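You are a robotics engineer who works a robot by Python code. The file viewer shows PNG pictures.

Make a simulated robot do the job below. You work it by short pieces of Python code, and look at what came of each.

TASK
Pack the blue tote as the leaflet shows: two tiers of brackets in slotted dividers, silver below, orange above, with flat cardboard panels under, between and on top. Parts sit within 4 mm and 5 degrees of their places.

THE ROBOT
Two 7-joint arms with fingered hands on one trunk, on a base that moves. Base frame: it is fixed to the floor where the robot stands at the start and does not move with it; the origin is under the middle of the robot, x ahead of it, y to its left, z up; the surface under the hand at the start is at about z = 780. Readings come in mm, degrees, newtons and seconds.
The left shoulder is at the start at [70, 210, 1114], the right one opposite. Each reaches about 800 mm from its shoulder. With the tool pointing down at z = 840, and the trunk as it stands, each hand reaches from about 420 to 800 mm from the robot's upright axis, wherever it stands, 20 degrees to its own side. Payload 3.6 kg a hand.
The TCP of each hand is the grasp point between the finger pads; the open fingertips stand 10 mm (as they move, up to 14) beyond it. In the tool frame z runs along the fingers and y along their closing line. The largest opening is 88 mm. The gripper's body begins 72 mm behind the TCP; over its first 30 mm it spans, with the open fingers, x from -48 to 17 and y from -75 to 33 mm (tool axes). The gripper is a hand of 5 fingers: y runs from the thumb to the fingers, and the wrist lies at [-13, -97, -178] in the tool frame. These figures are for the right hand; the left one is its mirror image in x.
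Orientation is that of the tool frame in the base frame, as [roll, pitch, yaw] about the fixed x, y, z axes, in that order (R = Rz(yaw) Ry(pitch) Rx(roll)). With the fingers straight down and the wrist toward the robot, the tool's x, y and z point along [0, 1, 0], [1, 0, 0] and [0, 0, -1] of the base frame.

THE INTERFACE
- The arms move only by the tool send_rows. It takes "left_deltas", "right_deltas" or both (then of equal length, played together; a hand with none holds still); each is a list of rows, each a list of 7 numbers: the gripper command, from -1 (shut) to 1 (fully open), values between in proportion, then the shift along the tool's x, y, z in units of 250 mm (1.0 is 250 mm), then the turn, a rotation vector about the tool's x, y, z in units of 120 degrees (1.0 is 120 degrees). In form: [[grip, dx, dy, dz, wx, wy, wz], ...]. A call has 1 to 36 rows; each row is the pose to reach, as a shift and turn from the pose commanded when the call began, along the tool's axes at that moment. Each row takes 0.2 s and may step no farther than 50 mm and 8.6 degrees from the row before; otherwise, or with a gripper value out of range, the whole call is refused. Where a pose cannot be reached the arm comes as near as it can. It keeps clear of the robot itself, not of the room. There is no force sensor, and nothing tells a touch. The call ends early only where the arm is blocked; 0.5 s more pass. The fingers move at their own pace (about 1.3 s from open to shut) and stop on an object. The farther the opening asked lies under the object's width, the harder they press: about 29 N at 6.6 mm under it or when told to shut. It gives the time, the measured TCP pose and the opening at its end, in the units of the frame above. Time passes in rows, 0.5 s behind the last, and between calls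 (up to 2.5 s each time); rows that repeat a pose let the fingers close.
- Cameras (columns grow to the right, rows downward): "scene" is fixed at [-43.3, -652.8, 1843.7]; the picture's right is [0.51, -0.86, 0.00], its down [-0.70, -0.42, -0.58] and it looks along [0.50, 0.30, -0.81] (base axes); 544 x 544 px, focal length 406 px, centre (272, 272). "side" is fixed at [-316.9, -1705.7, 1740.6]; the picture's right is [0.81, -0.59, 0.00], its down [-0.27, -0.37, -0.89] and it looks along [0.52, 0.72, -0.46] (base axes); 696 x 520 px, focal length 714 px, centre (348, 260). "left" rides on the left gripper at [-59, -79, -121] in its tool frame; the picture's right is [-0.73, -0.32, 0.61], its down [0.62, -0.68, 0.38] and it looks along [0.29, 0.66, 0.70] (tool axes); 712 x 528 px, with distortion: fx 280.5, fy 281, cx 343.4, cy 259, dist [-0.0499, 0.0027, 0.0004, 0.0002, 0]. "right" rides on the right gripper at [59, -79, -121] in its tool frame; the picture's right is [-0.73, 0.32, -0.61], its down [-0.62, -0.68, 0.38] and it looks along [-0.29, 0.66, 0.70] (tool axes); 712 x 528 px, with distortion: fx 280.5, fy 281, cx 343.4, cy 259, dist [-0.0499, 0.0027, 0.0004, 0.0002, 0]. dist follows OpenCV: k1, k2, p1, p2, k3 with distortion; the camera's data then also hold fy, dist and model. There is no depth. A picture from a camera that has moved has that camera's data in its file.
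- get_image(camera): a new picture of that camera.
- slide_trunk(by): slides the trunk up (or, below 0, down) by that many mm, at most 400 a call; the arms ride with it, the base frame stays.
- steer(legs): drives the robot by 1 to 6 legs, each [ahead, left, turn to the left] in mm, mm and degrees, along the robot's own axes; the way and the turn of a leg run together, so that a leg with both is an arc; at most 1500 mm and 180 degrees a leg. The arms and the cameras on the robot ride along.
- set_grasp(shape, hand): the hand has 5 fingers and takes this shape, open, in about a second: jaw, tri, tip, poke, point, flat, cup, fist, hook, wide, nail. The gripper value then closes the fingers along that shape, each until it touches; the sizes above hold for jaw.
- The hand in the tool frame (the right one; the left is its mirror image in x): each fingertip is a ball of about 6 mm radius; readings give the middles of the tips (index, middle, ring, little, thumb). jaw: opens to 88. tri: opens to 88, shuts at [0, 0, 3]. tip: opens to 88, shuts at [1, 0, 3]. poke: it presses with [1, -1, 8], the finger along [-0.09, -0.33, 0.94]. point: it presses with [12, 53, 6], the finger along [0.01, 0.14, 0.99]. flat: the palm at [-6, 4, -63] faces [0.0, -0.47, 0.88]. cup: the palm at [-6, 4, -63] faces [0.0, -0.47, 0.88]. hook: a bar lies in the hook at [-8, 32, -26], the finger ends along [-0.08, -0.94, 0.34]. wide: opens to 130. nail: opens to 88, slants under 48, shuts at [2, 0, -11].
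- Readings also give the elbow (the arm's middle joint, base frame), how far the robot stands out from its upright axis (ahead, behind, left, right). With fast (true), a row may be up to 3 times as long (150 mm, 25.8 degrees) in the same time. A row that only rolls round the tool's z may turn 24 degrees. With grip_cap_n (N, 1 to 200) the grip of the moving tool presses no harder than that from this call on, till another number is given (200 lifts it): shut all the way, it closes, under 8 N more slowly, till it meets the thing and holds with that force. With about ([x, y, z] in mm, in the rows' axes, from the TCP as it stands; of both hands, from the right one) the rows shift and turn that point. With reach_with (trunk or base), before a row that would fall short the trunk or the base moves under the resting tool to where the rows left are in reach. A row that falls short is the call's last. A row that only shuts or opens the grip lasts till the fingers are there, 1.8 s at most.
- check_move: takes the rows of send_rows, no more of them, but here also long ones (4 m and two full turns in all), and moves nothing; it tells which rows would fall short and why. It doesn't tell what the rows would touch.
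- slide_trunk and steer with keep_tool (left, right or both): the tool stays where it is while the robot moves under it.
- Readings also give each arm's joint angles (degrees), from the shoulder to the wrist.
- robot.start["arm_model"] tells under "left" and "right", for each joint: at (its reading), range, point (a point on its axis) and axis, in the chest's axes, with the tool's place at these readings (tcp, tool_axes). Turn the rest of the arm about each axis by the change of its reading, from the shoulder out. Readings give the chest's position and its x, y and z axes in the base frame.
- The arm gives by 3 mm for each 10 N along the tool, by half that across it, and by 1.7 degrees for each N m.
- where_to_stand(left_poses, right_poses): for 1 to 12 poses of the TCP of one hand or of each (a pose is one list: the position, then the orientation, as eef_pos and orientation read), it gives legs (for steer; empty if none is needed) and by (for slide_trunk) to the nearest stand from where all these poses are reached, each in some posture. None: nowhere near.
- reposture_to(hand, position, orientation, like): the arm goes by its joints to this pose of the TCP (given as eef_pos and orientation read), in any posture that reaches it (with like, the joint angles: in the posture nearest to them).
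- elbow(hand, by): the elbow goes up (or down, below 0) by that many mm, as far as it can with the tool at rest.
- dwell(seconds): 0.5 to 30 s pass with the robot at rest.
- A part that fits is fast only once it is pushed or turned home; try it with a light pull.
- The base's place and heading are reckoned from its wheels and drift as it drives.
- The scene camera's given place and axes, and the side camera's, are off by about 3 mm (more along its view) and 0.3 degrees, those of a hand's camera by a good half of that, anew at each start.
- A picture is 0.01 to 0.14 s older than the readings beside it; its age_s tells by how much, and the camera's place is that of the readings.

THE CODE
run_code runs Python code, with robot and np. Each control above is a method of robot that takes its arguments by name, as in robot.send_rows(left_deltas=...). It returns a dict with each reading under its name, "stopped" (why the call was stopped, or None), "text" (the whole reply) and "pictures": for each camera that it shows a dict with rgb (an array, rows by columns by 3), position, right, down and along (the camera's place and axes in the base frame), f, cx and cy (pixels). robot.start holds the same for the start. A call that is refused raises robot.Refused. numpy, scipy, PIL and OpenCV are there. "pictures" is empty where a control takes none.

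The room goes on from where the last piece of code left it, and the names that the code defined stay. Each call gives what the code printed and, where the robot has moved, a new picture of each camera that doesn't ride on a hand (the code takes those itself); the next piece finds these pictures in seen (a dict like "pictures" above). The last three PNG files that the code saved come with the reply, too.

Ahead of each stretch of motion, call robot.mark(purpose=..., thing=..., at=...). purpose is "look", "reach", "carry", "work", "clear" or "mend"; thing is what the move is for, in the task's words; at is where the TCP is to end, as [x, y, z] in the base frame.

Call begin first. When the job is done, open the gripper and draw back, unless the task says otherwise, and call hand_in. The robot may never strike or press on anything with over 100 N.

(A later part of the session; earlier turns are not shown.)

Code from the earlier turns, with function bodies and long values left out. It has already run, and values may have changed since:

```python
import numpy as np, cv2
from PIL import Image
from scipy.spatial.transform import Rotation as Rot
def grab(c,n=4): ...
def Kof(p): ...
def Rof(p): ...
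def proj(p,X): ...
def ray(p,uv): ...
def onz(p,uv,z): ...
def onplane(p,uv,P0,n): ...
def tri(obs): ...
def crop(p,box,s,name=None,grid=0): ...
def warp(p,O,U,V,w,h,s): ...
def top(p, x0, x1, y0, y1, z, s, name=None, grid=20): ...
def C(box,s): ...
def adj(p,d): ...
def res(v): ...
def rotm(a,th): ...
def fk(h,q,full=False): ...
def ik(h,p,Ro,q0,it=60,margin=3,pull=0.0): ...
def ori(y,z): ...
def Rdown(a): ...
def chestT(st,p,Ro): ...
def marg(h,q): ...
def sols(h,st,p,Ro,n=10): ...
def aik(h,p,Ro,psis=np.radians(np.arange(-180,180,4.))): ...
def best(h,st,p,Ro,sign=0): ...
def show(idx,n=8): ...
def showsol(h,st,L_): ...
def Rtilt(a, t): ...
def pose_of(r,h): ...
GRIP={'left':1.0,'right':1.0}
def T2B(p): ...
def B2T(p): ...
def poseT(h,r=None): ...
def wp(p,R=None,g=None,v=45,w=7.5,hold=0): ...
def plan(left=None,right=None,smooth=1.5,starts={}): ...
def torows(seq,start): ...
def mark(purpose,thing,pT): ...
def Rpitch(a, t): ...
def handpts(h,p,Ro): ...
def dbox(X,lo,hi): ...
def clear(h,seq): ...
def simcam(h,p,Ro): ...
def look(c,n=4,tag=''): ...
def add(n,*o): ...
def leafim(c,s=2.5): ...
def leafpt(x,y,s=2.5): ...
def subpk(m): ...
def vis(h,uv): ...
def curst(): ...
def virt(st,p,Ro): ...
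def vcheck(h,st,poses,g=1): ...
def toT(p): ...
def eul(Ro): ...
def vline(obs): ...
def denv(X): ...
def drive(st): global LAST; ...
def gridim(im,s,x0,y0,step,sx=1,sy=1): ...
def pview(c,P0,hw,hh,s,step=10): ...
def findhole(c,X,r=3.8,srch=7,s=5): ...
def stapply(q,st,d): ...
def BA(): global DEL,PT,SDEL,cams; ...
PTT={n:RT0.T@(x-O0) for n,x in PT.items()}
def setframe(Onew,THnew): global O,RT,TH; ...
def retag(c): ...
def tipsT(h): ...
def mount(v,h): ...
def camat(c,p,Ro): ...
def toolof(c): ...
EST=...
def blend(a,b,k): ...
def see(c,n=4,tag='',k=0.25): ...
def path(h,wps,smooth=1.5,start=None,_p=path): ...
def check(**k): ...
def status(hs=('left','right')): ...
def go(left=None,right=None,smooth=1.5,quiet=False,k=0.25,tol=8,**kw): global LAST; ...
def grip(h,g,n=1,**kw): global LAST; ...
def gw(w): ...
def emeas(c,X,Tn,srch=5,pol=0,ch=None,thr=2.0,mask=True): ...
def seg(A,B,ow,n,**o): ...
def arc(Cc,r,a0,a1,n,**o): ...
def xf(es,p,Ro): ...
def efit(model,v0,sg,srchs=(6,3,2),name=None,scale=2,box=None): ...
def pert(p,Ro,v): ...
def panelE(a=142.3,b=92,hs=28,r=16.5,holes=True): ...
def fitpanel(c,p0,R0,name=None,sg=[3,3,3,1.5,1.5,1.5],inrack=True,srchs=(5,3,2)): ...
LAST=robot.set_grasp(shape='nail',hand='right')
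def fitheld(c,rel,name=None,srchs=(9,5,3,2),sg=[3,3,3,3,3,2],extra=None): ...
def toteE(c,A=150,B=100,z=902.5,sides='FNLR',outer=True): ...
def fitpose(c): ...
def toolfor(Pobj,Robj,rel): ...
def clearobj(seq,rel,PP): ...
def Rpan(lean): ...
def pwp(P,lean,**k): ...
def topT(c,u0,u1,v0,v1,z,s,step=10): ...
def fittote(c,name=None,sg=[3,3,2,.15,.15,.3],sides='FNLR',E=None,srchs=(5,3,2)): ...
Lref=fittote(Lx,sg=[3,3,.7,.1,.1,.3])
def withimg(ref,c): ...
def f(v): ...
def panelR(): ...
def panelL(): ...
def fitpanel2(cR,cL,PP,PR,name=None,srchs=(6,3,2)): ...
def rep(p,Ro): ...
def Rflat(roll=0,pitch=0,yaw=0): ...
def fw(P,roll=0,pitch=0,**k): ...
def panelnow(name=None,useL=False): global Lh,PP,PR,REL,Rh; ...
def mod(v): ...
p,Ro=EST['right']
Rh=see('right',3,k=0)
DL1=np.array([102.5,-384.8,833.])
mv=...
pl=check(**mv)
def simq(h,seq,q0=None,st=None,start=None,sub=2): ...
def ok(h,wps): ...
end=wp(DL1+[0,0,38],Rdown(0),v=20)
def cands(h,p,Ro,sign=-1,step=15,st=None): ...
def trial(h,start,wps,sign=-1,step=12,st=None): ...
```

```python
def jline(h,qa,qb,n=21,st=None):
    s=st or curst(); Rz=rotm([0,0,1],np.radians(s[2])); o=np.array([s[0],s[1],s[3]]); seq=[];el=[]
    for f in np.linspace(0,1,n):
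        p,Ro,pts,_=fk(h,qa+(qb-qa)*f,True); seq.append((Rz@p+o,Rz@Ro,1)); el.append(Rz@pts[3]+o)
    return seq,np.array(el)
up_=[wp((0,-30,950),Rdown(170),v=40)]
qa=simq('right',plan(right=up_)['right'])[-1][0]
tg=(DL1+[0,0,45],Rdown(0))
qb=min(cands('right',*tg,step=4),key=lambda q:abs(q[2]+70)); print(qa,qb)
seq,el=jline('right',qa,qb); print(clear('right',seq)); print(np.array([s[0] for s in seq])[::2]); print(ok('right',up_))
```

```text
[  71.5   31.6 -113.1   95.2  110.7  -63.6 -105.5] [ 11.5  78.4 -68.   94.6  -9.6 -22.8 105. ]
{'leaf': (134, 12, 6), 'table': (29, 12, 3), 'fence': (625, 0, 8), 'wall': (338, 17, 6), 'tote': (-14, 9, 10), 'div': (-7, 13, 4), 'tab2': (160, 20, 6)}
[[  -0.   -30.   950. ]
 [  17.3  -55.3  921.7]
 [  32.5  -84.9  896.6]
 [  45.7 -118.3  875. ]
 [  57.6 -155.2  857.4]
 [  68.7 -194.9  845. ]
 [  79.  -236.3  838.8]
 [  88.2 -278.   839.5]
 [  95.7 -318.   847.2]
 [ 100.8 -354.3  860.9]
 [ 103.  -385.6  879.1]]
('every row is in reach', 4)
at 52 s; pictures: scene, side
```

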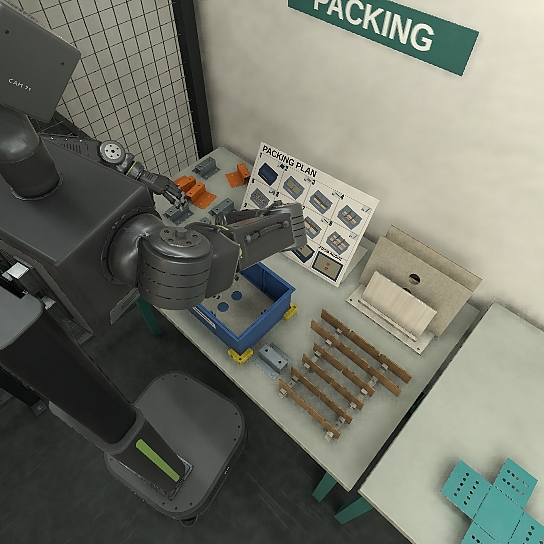

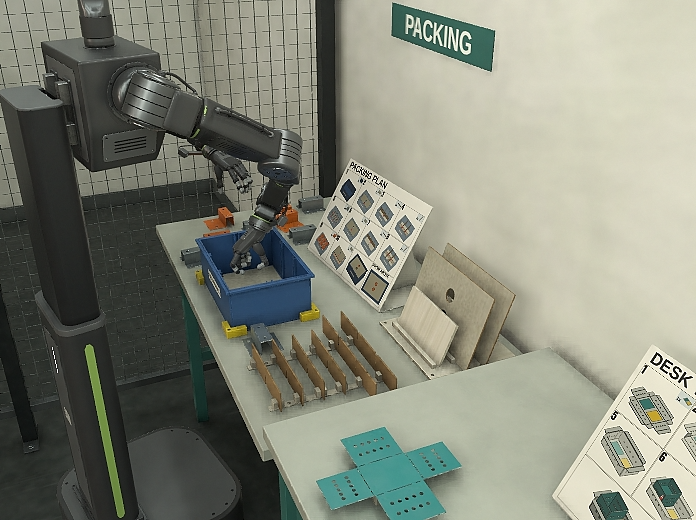

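```python
W1=[wp((0,-40,945),Rdown(165),v=45),wp((50,-220,960),Rdown(90)),wp((95,-375,900),Rdown(15)),wp(DL1+[0,0,38],Rdown(0),v=20)]
seq=plan(right=W1)['right']; s_=curst(); Rz=rotm([0,0,1],np.radians(s_[2]))
for q0 in cands('right',*EST['right'],-1,5):
    s=simq('right',seq,q0); Q=np.array([a[0] for a in s]); e0=Rz@fk('right',q0,True)[2][3]+[s_[0],s_[1],s_[3]]
    print(np.round(q0).astype(int),np.round(e0),'->',np.round(Q[-1]).astype(int),'min|j6|',int(np.abs(Q[:,5]).min()),'jump',int(np.abs(np.diff(Q,axis=0)).max()))
for t in (-30,-40):
  for pt in (0,-15,15):
    w=[wp((0,-40,945),Rdown(165)),wp((50,-220,960),Rtilt(90,t)@rotm([1,0,0],np.radians(pt))),wp((95,-375,900),Rtilt(30,t*.7)@rotm([1,0,0],np.radians(pt))),end]; print(t,pt,ok('right',w))
```

```text
[  74    0 -143   69  131  -56 -117] [  45. -120. 1272.] -> [ 27  78 -87  93 164  24 -65] min|j6| 1 jump 18
[  72    2 -139   69  126  -58 -115] [  45. -130. 1264.] -> [ 28  78 -88  93 164  24 -65] min|j6| 1 jump 18
[  70    4 -135   69  121  -61 -113] [  44. -140. 1256.] -> [ 33  78 -94  93 162  24 -62] min|j6| 1 jump 15
[  68    6 -130   69  116  -63 -112] [  42. -149. 1248.] -> [  39   78 -101   93  161   24  -59] min|j6| 1 jump 11
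[  66    8 -126   69  111  -66 -110] [  39. -158. 1239.] -> [  44   77 -108   93  159   25  -56] min|j6| 1 jump 9
[  63    9 -121   69  107  -69 -109] [  35. -166. 1230.] -> [  49   77 -114   93  158   25  -53] min|j6| 1 jump 9
[  61   11 -117   69  102  -72 -109] [  30. -173. 1220.] -> [  52   77 -117   93  157   25  -52] min|j6| 2 jump 9
[  58   12 -112   69   98  -74 -108] [  25. -179. 1211.] -> [  55   76 -121   93  156   26  -50] min|j6| 2 jump 9
[  56   13 -107   69   94  -77 -108] [  19. -185. 1201.] -> [  58   76 -124   93  156   26  -48] min|j6| 2 jump 15
[  53   13 -103   69   90  -80 -108] [  12. -190. 1192.] -> [  60   75 -127   93  155   26  -47] min|j6| 2 jump 23
-30 0 ('right hand would fall short: row 28 (row 28: joint 3, 5 at its end (1 is at the shoulder); short by 2.0 mm and 53.0 degrees; another posture of the ar', 28)
-30 -15 ('right hand would fall short: row 29 (row 29: joint 3, 7 at its end (1 is at the shoulder); short by 3.0 mm and 111.0 degrees; another posture of the a', 29)
-30 15 ('right hand would fall short: row 29 (row 29: joint 3, 5 at its end (1 is at the shoulder); short by 2.0 mm and 53.0 degrees; another posture of the ar', 29)
-40 0 ('right hand would fall short: row 30 (row 30: joint 3, 5 at its end (1 is at the shoulder); short by 2.0 mm and 53.0 degrees; another posture of the ar', 30)
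-40 -15 ('right hand would fall short: row 29, 30 (row 29: joint 3, 7 at its end (1 is at the shoulder); short by 3.0 mm and 113.0 degrees; another posture of t', 30)
-40 15 ('right hand would fall short: row 29, 30 (row 29: joint 3, 5 at its end (1 is at the shoulder); short by 2.0 mm and 52.0 degrees; another posture of th', 30)
at 52 s; pictures: scene, side
```

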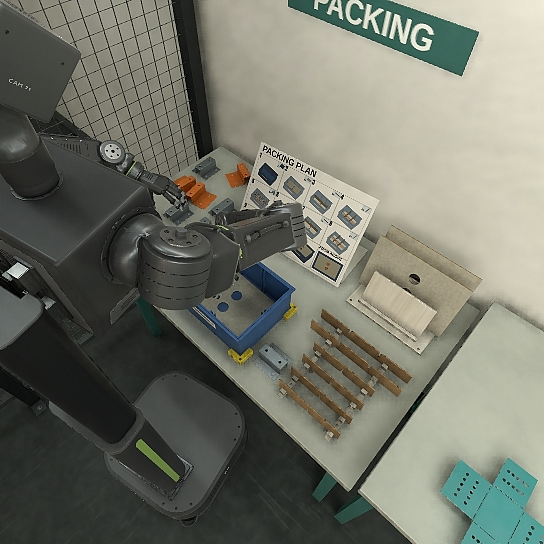

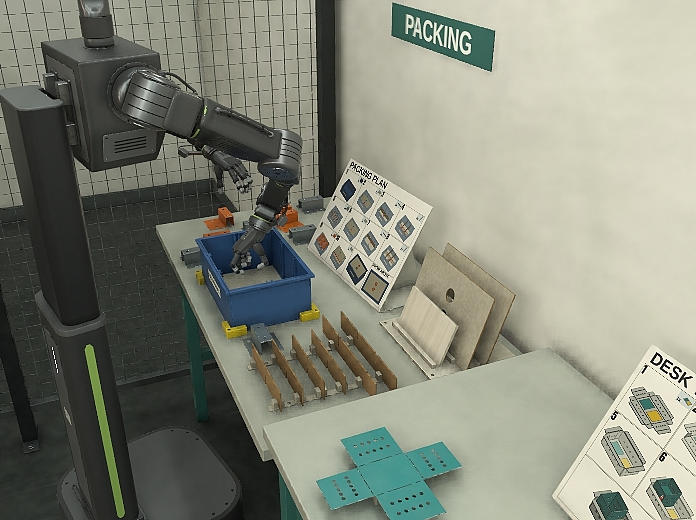

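```python
def torows(seq,start):
    p0,R0=start; rows=[]; prev=np.zeros(3)
    for p,Ro,g in seq:
        w=np.degrees(Rot.from_matrix(R0.T@Ro).as_rotvec()); n=np.linalg.norm(w)
        if n>90:
            alt=w*(n-360)/n
            if np.linalg.norm(alt-prev)<np.linalg.norm(w-prev): w=alt
        prev=w; rows.append([float(np.clip(g,-1,1))]+list(R0.T@(p-p0)/250)+list(w/120))
    return rows
print(ok('right',W1))
back=[wp(DL1-[0,0,9]),wp(DL1+[0,0,40]),wp((80,-340,950),Rdown(20)),wp((30,-150,950),Rdown(100)),wp((0,0,950),Rdown(180)),wp((0,0,826))]
def okl(h,wps):
    seq=[];Rr=EST[h][1]
    for w in wps: Rr=Rr if w['R'] is None else w['R']; seq.append((w['p'],Rr,1))
    return robot.check_move(**{h+'_deltas':torows(seq,EST[h])})['text'].split('\n')[0][:260]
print('pl-',okl('right',W1+back))
print('pl+',okl('right',W1+[wp(DL1-[0,0,9]),wp(DL1+[0,0,40]),wp((80,-340,945)),wp((0,0,945)),wp((0,0,826))]))
```

```text
('every row is in reach', 27)
pl- every row is in reach
pl+ every row is in reach
at 52 s; pictures: scene, side
```

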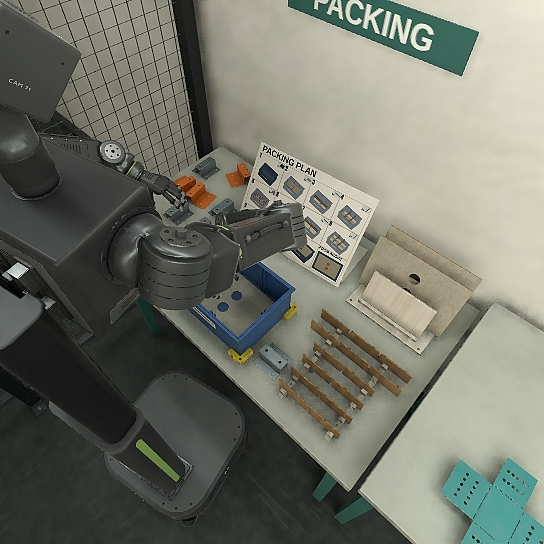

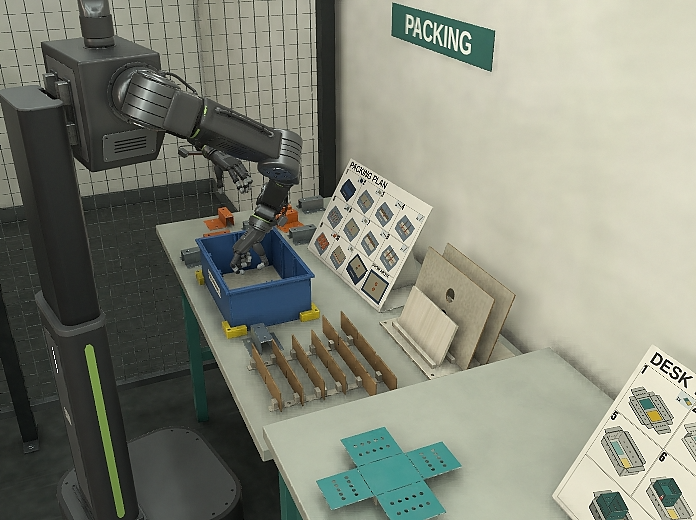

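```python
mark('reach','first long divider',DL1-[0,0,9])
go(right=W1)
LAST=robot.set_grasp(shape='tri',hand='right'); GRIP['right']=1; print(LAST['right_fingertips'],LAST['right_width'])
Rd=see('right',4,'over l1')
Image.fromarray(Rd['rgb']).resize((1424,1056),Image.BICUBIC).save('a.png')
Image.fromarray(topT(Rd,-110,180,-560,-200,833,4,20)).save('b.png')
```

```text
right est [ 102.5 -384.8  871. ] read-est [-0.8 -0.6 -1.7] [-0.2, 0.4, 0.4] w 34.4 q [62, 75, -128, 94, 157, 26, -49] elb [ -96. -470. 1316.]
t 58.7 chest [-346.  -12. 1379.] stopped None
[[4.9, 49.1, 2.7], [-6.7, 45.9, 4.2], [-21.3, -5.3, -45.9], [-30.3, -7.7, -51.6], [1.2, -49.9, 1.7]] 81.8
at 60 s; pictures: scene, side, a.png, b.png
```

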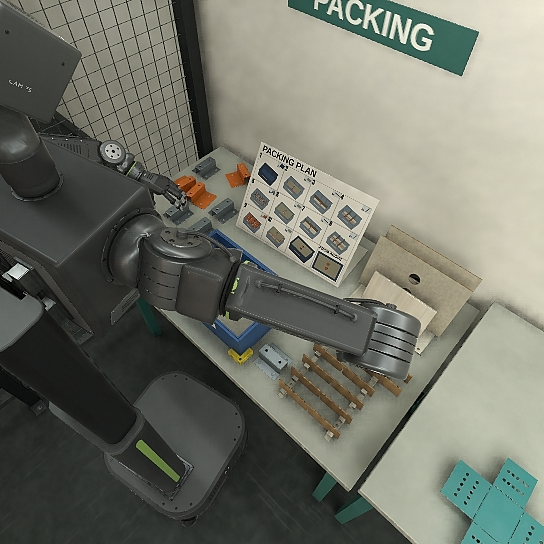

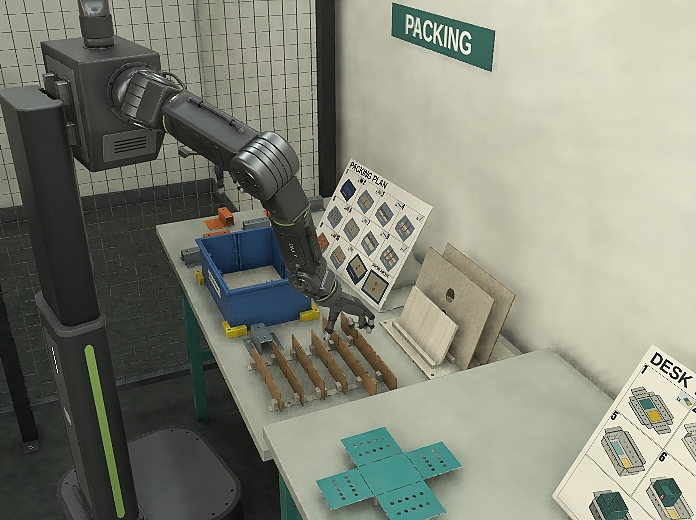

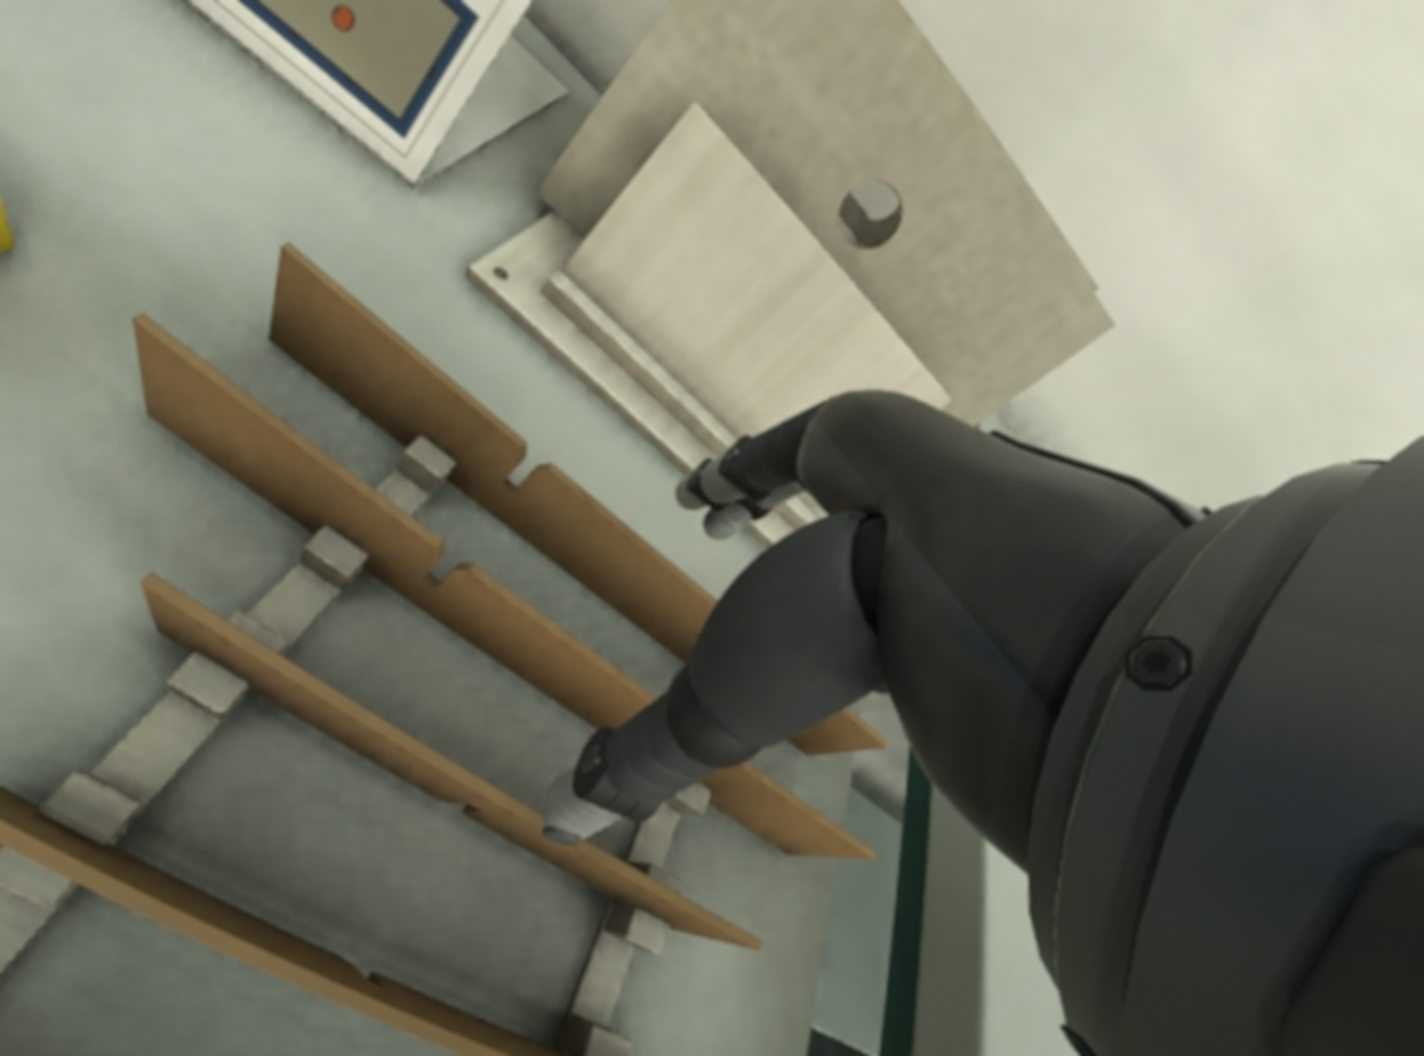

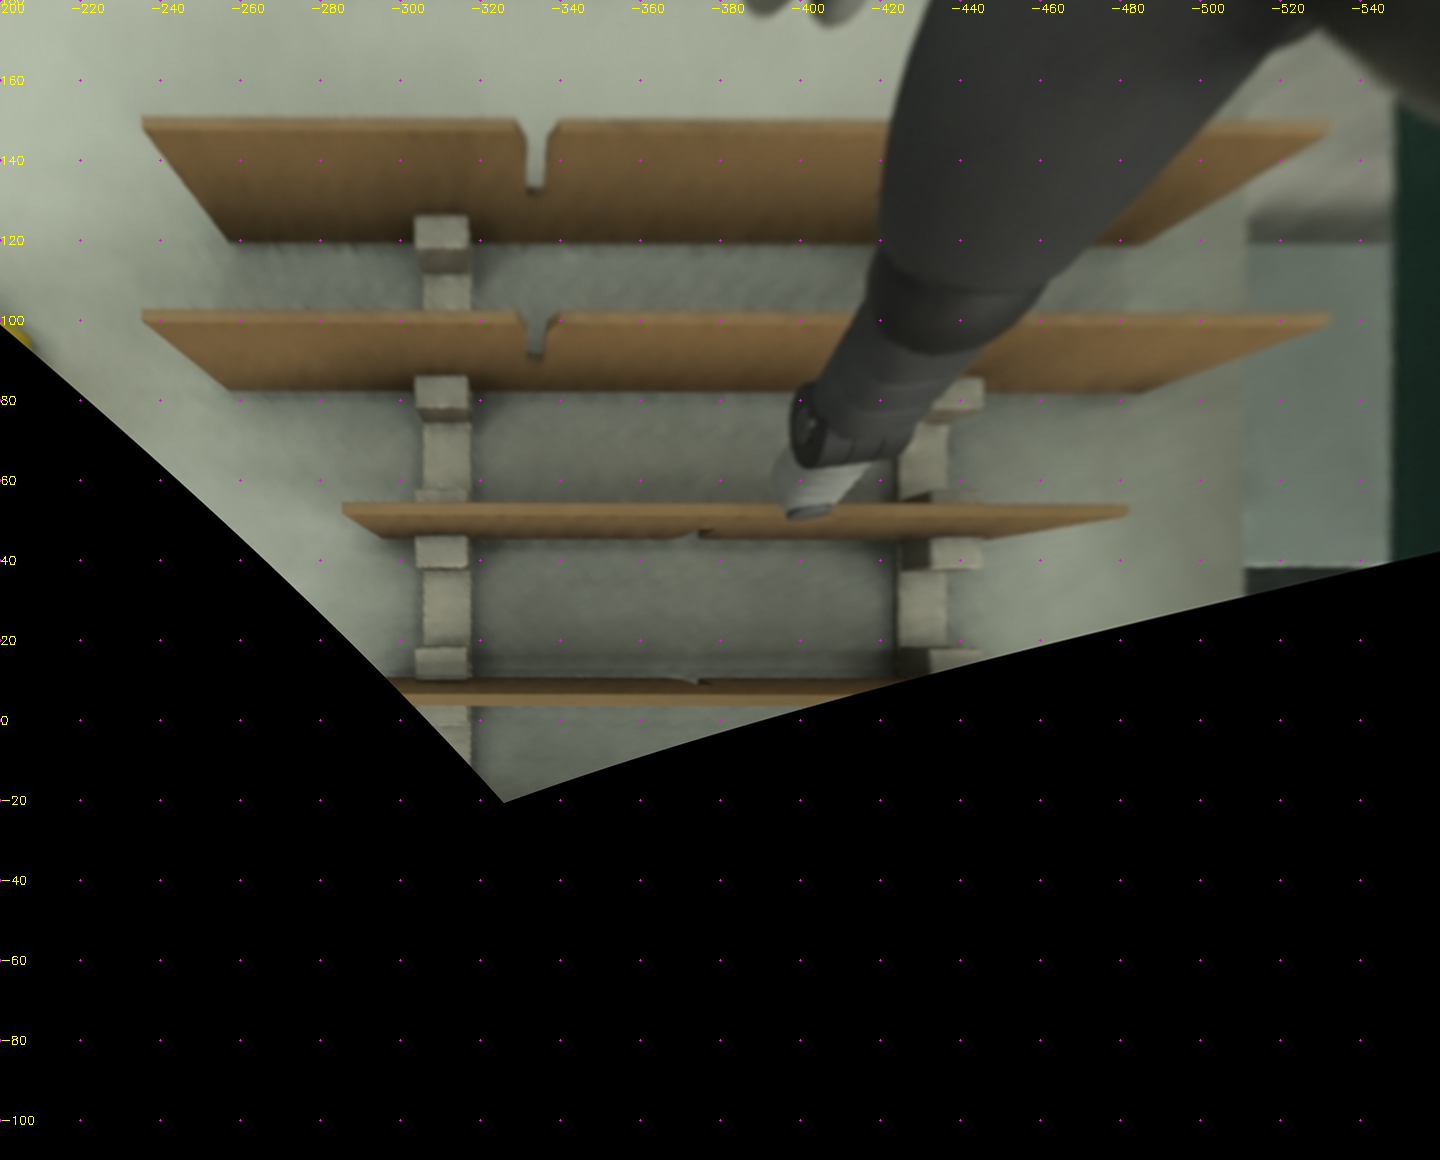

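```python
RB_=(1,0,-1)
def divE(c,p,Ro,Lh,H=46,th=1.5,long=True):
    # frame: origin top middle, x along, y across, z down
    cp=Ro.T@(c['position']-p); s=np.sign(cp[1]) or -1; o=dict(pol=-1,ch=RB_,thr=2.0); E=[]
    yt=-s*th if cp[2]<0 else s*th
    spans=[(-Lh+4,-58),(-42,42),(58,Lh-4)] if long else [(-Lh+4,0),(0,Lh-4)]
    for a,b in spans: E.append(seg((a,yt,0),(b,yt,0),(0,-s,-1),12,**o))
    for a,b in ([(-Lh+4,0),(0,Lh-4)] if long else [(-Lh+4,-10),(10,Lh-4)]): E.append(seg((a,s*th,H),(b,s*th,H),(0,0,1),16,**o))
    for e in (-1,1):
        ye=s*th if cp[0]*e<Lh else -s*th
        E.append(seg((e*Lh,ye,3),(e*Lh,ye,H-4),(e,0,0),12,**o))
    return E
def fitdiv(cs,p,Ro,Lh,long,sg=[3,3,3,2,2,2],name=None,srchs=(6,3,2),dims=False):
    def mod(v):
        pp,RR=pert(p,Ro,v); return [(c,xf(divE(c,p,Ro,*(v[6:8] if dims else (Lh,46)),long=long),pp,RR)) for c in cs]
    v=efit(mod,[0]*6+([Lh,46] if dims else []),list(sg)+([2,2] if dims else []),name=name,srchs=srchs); return pert(p,Ro,v)
a=fitdiv([Rd],DL1+[-1,0.7,0],Rdown(0),148.5,True,[3,3,.5,.2,.3,1],dims=True)
PD,RD=fitdiv([Rd],DL1+[-1,0.7,0],Rdown(0),148.5,True,[3,3,1,.2,.3,1],name='a.png'); print(PD)
```

```text
fit [-0.82, 0.38, -0.03, 0.06, -0.4, -0.17, 147.92, 46.65] sd [0.25, 0.57, 0.49, 0.18, 0.26, 0.09, 0.56, 0.6] n 77 med 0.07
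fit [-0.4, 0.2, -0.9, 0.03, -0.02, -0.18] sd [0.13, 0.45, 0.27, 0.18, 0.11, 0.09] n 77 med 0.07
[ 101.1 -383.9  832.1]
at 60 s; pictures: a.png
```

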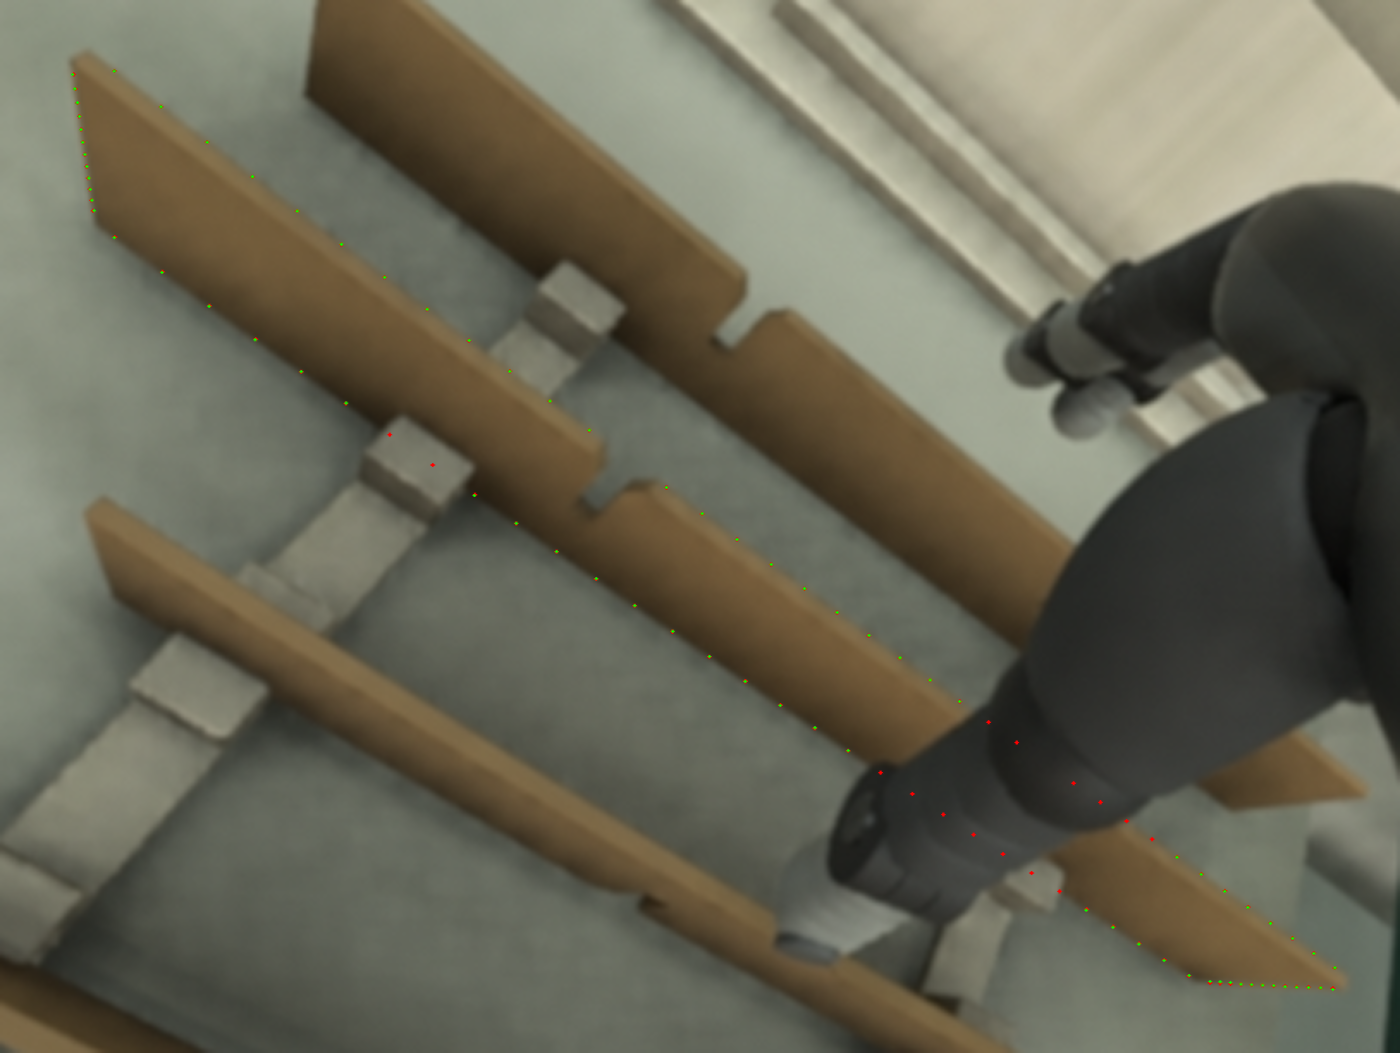

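```python
g=PD-[0,0,12]
go(right=[wp(g+[0,0,36],RD,g=gw(24),v=4),wp(g,v=12)],k=0); print(LAST['right_fingertips'])
grip('right',-1)
mark('carry','first long divider',(0,0,824))
go(right=[wp(g+[0,0,25],v=12),wp(g+[0,0,70],v=30)],k=0); print(LAST['right_fingertips'])
Rd=see('right',4,'l1 held')
def divheld(c,rel,Lh,long,name=None,cs=[],srchs=(12,6,3,2),sg=[2,2,2,5,3,2]):
    t,Rt=toolof(c); pp,RR=fitdiv([c]+cs,t+Rt@rel[0],Rt@rel[1],Lh,long,sg,name,srchs)
    rel=(Rt.T@(pp-t),Rt.T@RR); print('divider in tool',rel[0],np.round(np.degrees(Rot.from_matrix(rel[1]).as_rotvec()),2).tolist()); return rel
REL=divheld(Rd,(np.array([0,0,-12.]),np.eye(3)),148.5,True,'a.png',sg=[2,2,2,2,5,3])
```

```text
right est [ 101.1 -383.9  820.1] read-est [0.6 0.3 2. ] [0.07, 0.22, 0.08] w 23.4 q [50, 67, -123, 83, 146, 27, -34] elb [ -79. -445. 1279.]
t 62.1 chest [-346.  -12. 1379.] stopped None
[[8.0, 17.9, 3.3], [-8.1, 18.3, 3.1], [-21.3, -5.3, -45.9], [-30.9, -7.5, -52.3], [-0.3, -17.9, 1.6]]
right est [ 101.1 -383.9  820.1] read-est [-0.2  0.5  1.9] [0.07, 0.22, 0.08] w 0.0 q [50, 67, -123, 83, 146, 28, -34] elb [ -77. -451. 1274.]
t 64.1 chest [-344.  -12. 1379.] stopped None
[[8.0, 4.4, 4.4], [-6.5, 3.6, 2.0], [-21.5, -6.6, -50.8], [-29.8, -5.9, -56.3], [-0.8, -5.4, 0.8]]
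right est [ 101.1 -383.9  890.1] read-est [1.8 0.8 0.4] [-0.03, 0.32, 0.08] w 0.0 q [65, 79, -128, 98, 162, 27, -55] elb [-104. -479. 1327.]
t 65.8 chest [-345.  -14. 1379.] stopped None
[[8.5, 3.5, 3.5], [-6.7, 4.3, 3.1], [-20.6, -5.3, -53.8], [-30.5, -6.0, -59.2], [-0.8, -5.4, 0.8]]
fit [-0.18, -0.48, -0.83, -1.06, 7.35, 2.08] sd [0.17, 0.58, 0.22, 0.2, 0.18, 0.12] n 70 med 0.11
divider in tool [ -0.5  -0.2 -11.2] [7.35, -1.08, -2.07]
at 66 s; pictures: scene, side, a.png
```

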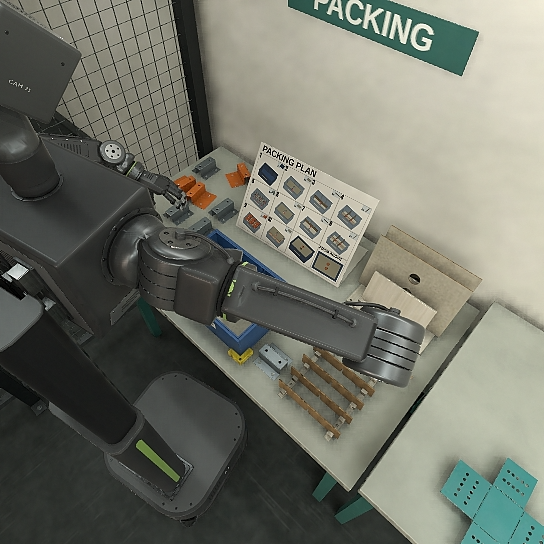

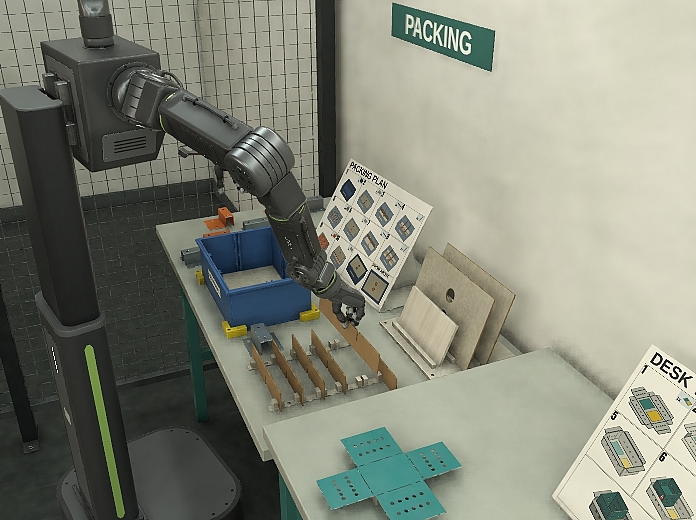

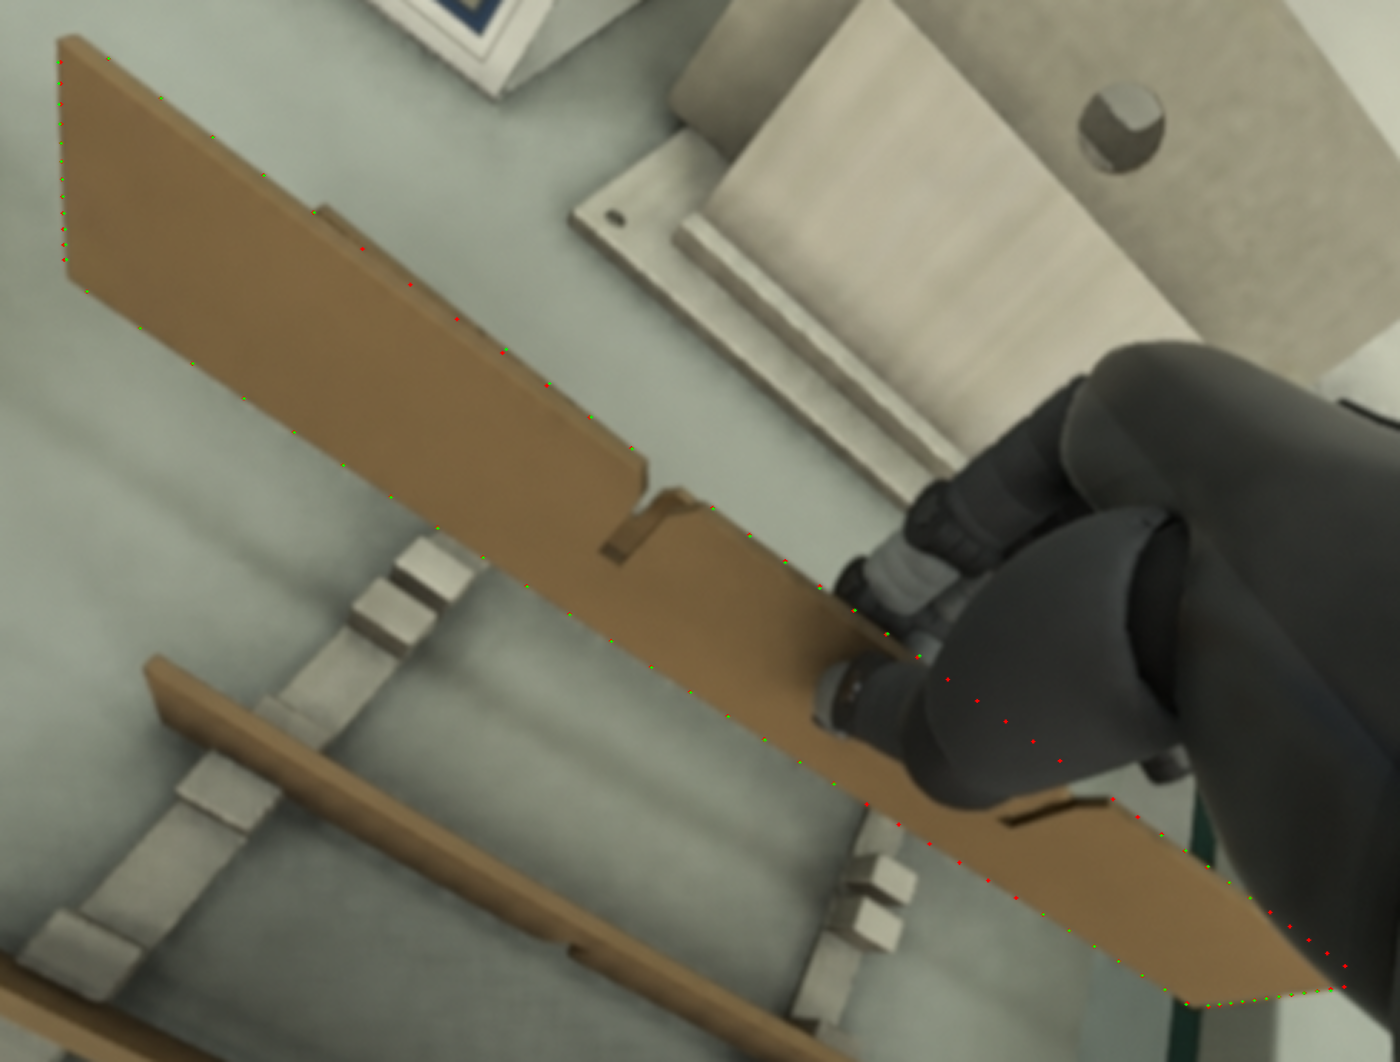

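```python
def dw(P,yaw,**k): return wp(*toolfor(P,Rdown(yaw),REL),**k)
A_=[dw((80,-340,960),20),dw((30,-150,962),100),dw((0,-5,962),178),dw((0,0,955),180,v=10)]
B_=[dw((80,-340,960),0),dw((0,0,958),0)]
print('pl-',okl('right',A_+[dw((0,0,900),180),dw((0,0,834),180)]))
print('pl+',okl('right',B_+[dw((0,0,900),0),dw((0,0,834),0)]))
for w in (A_+[dw((0,0,834),180)],B_+[dw((0,0,834),0)]):
    s=simq('right',plan(right=w)['right']); Q=np.array([a[0] for a in s]); print(np.round(Q[-1]),np.array([marg('right',q) for q in Q]).min(0),max(a[2] for a in s))
```

```text
pl- every row is in reach
pl+ right hand would fall short: row 2 (row 2: joint 5 at its end (1 is at the shoulder); short by 235.0 mm and 1.0 degrees; another posture of the arm reaches the last pose; with reach_with the robot looks for a place from which the rows are in reach)
[  64.    0. -143.   49.  -29.   64.   36.] [ 79.6  23.4   0.   32.7   5.5  17.  113.4] 0.2865525266126062
[ -8.  14. -50.  94. 138.  63. -98.] [56.2 37.  18.9 15.1  0.   0.  57.9] 2.6280703868849464
at 66 s; pictures: scene, side
```

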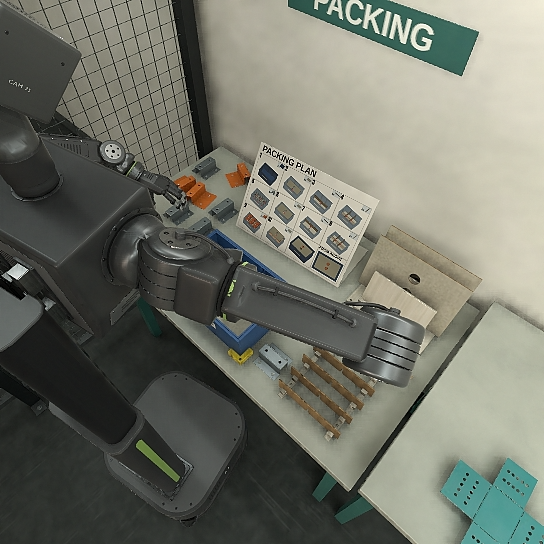

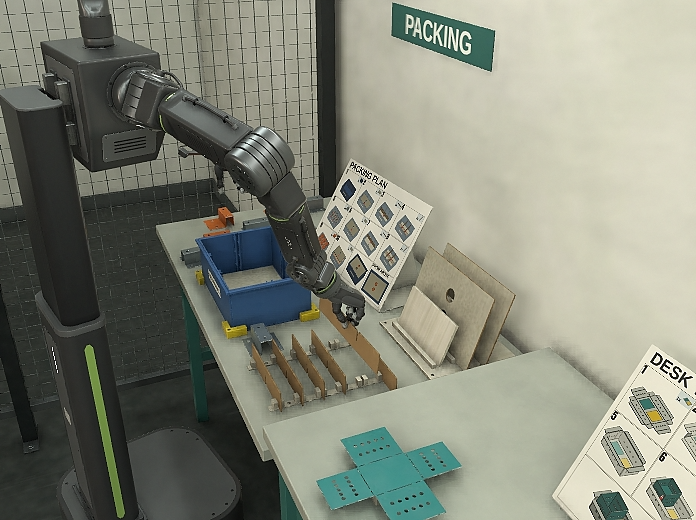

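```python
DIVP=lambda Lh: np.array([(a,0,b) for a in np.linspace(-Lh,Lh,21) for b in (0,46)])
A_=[dw((85,-355,965),22),dw((30,-150,968),100),dw((0,-5,965),176),dw((0,0,954),180,v=10)]
pl=check(right=A_); print(clearobj(pl['right'],REL,DIVP(148.5)))
if 'every' in ok('right',A_)[0]:
    go(right=A_)
    Rd=see('right',4,'l1 hover'); Lh=withimg(Lref,see('left',4,k=0))
    Image.fromarray(Rd['rgb']).resize((1424,1056),Image.BICUBIC).save('a.png'); crop(Lh,(330,0,680,330),3,'b.png')
```

```text
27 rows: every row is in reach {'right': {'tote': 38, 'div': 55}}
{'leaf': (136, 11), 'table': (79, 0), 'fence': (501, 26), 'wall': (309, 10), 'tote': (4, 26), 'div': (28, 0), 'tab2': (55, 0)}
right est [ -1.6  -0.7 943. ] read-est [-0.6 -0.6  1.3] [-0.19, -0.02, 0.0] w 0.0 q [76, 18, -123, 81, -51, 67, 60] elb [  61. -211. 1294.]
t 72.3 chest [-344.  -11. 1379.] stopped None
at 72 s; pictures: scene, side, a.png, b.png
```

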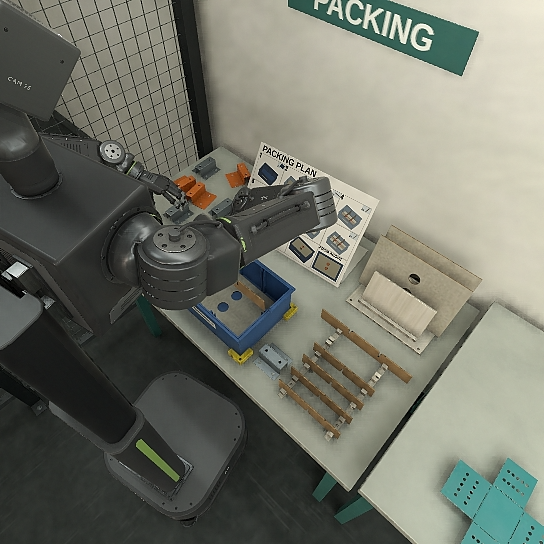

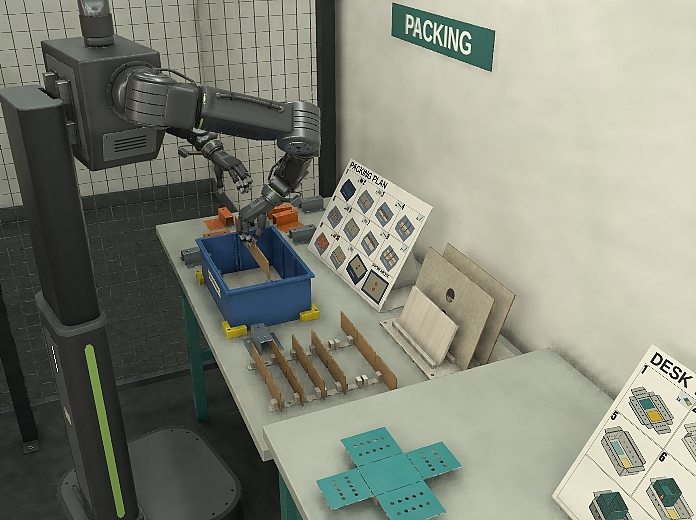

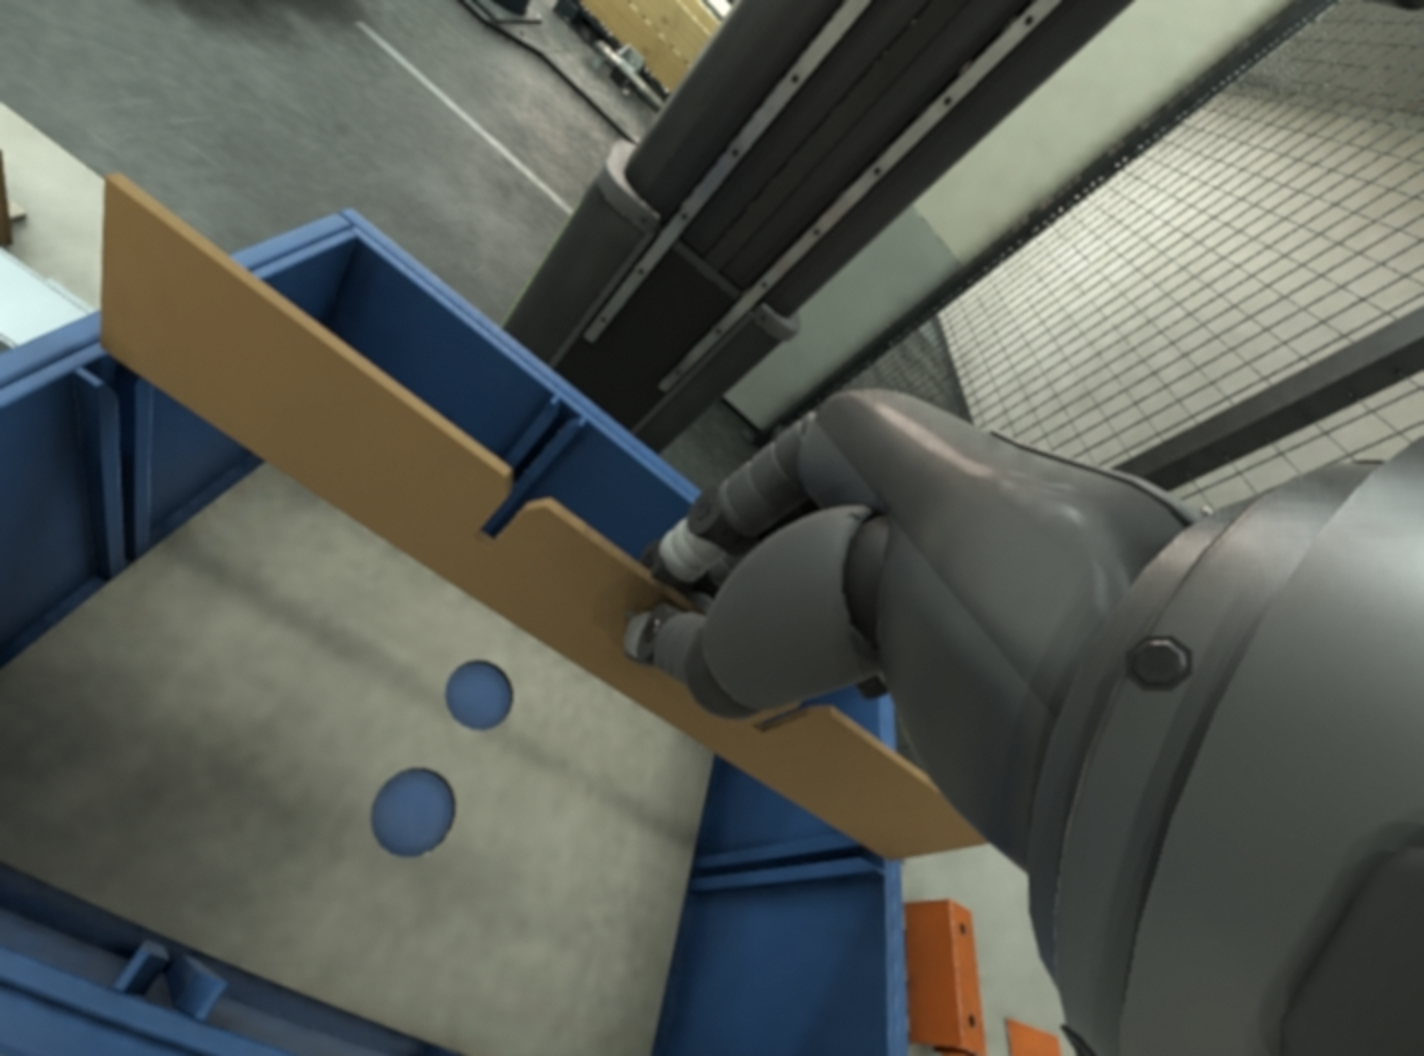

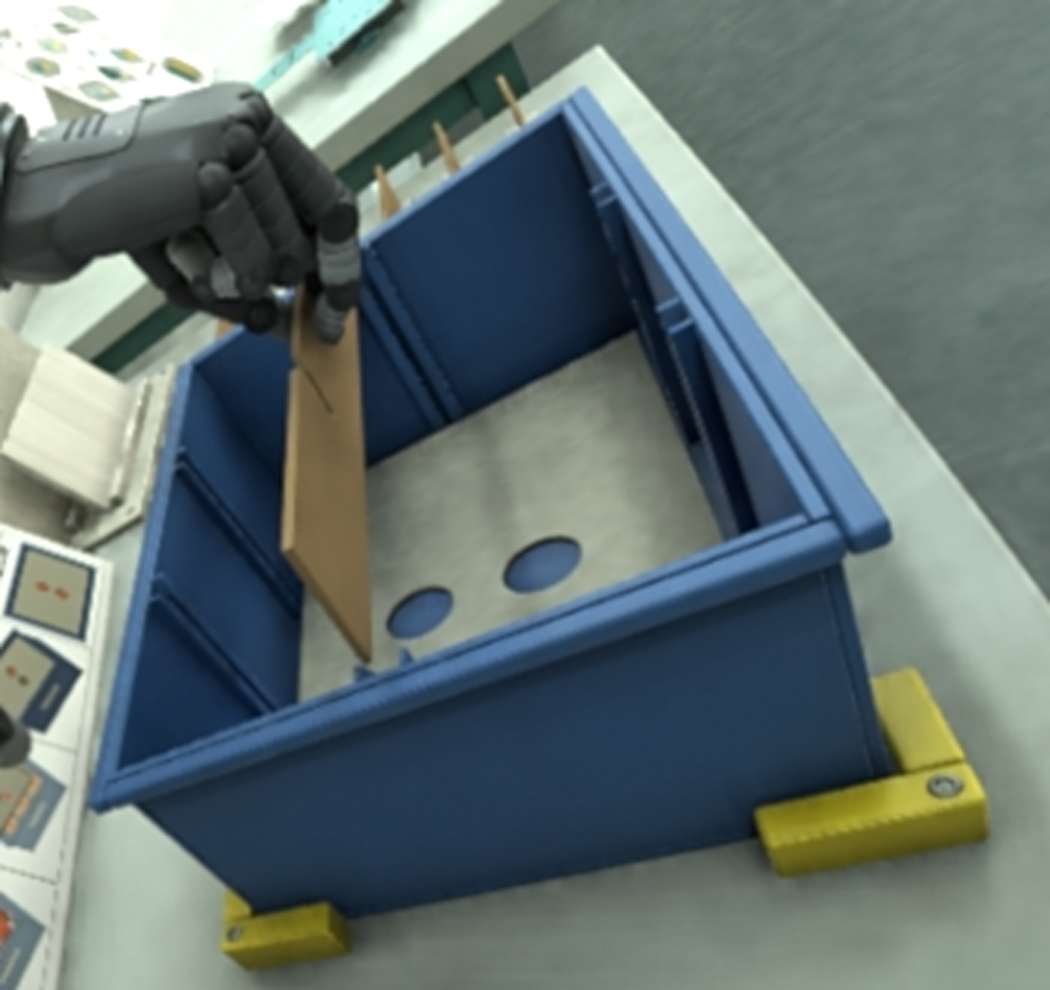

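```python
def repdiv(p,Ro,Lh,yaw): print('divider',p,'rot',np.round(np.degrees(Rot.from_matrix(Ro@Rdown(yaw).T).as_rotvec()),2).tolist(),'bottom ends',p+Ro@[Lh,0,46.5],p+Ro@[-Lh,0,46.5])
def divnow(Lh_,long,yaw,name=None,useL=True,tname=None,new=True,sgT=[1.5,1.5,1.5,.2,.2,.2]):
    global PD,RD,REL,Rd,Lh
    if new: Rd=see('right',4,k=0); Lh=withimg(Lref,see('left',4,k=0))
    Rd=fittote(Rd,tname,sg=sgT); t,Rt=toolof(Rd); print('tool-est',t-EST['right'][0]); EST['right']=(t,Rt)
    REL=divheld(Rd,REL,Lh_,long,name if not useL else None,srchs=(8,4,2)); repdiv(t+Rt@REL[0],Rt@REL[1],Lh_,yaw)
    if useL: REL=divheld(Rd,REL,Lh_,long,name,[Lh],srchs=(4,2)); repdiv(t+Rt@REL[0],Rt@REL[1],Lh_,yaw)
    PD,RD=t+Rt@REL[0],Rt@REL[1]
divnow(148.5,True,180,'a.png',tname='b.png',new=False)
```

```text
fit [0.49, 0.44, 0.16, -0.06, 0.03, 0.19] sd [0.14, 0.25, 0.1, 0.11, 0.12, 0.12] n 35 med 0.04
tool-est [-0.5 -0.5 -0.2]
fit [-0.74, 2.05, 1.02, -0.61, -3.22, 0.24] sd [0.39, 1.02, 0.38, 0.31, 0.31, 0.26] n 73 med 0.27
divider in tool [ -2.5   0.8 -12.1] [10.58, -0.53, -2.24]
divider [ -0.8   1.5 954.7] rot [-0.63, -3.24, 0.05] bottom ends [   1.9 -147.5  910. ] [  1.7 149.4 906.7]
fit [-1.12, -2.47, -1.23, 0.6, -0.6, -0.57] sd [0.16, 0.26, 0.13, 0.08, 0.19, 0.06] n 114 med 0.26
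divider in tool [  0.    1.6 -10.7] [11.16, -1.16, -1.68]
divider [ -2.   -1.  953.5] rot [-0.05, -3.83, -0.54] bottom ends [  -0.3 -149.6  907.2] [  2.6 147.4 907. ]
at 72 s; pictures: b.png, a.png
```

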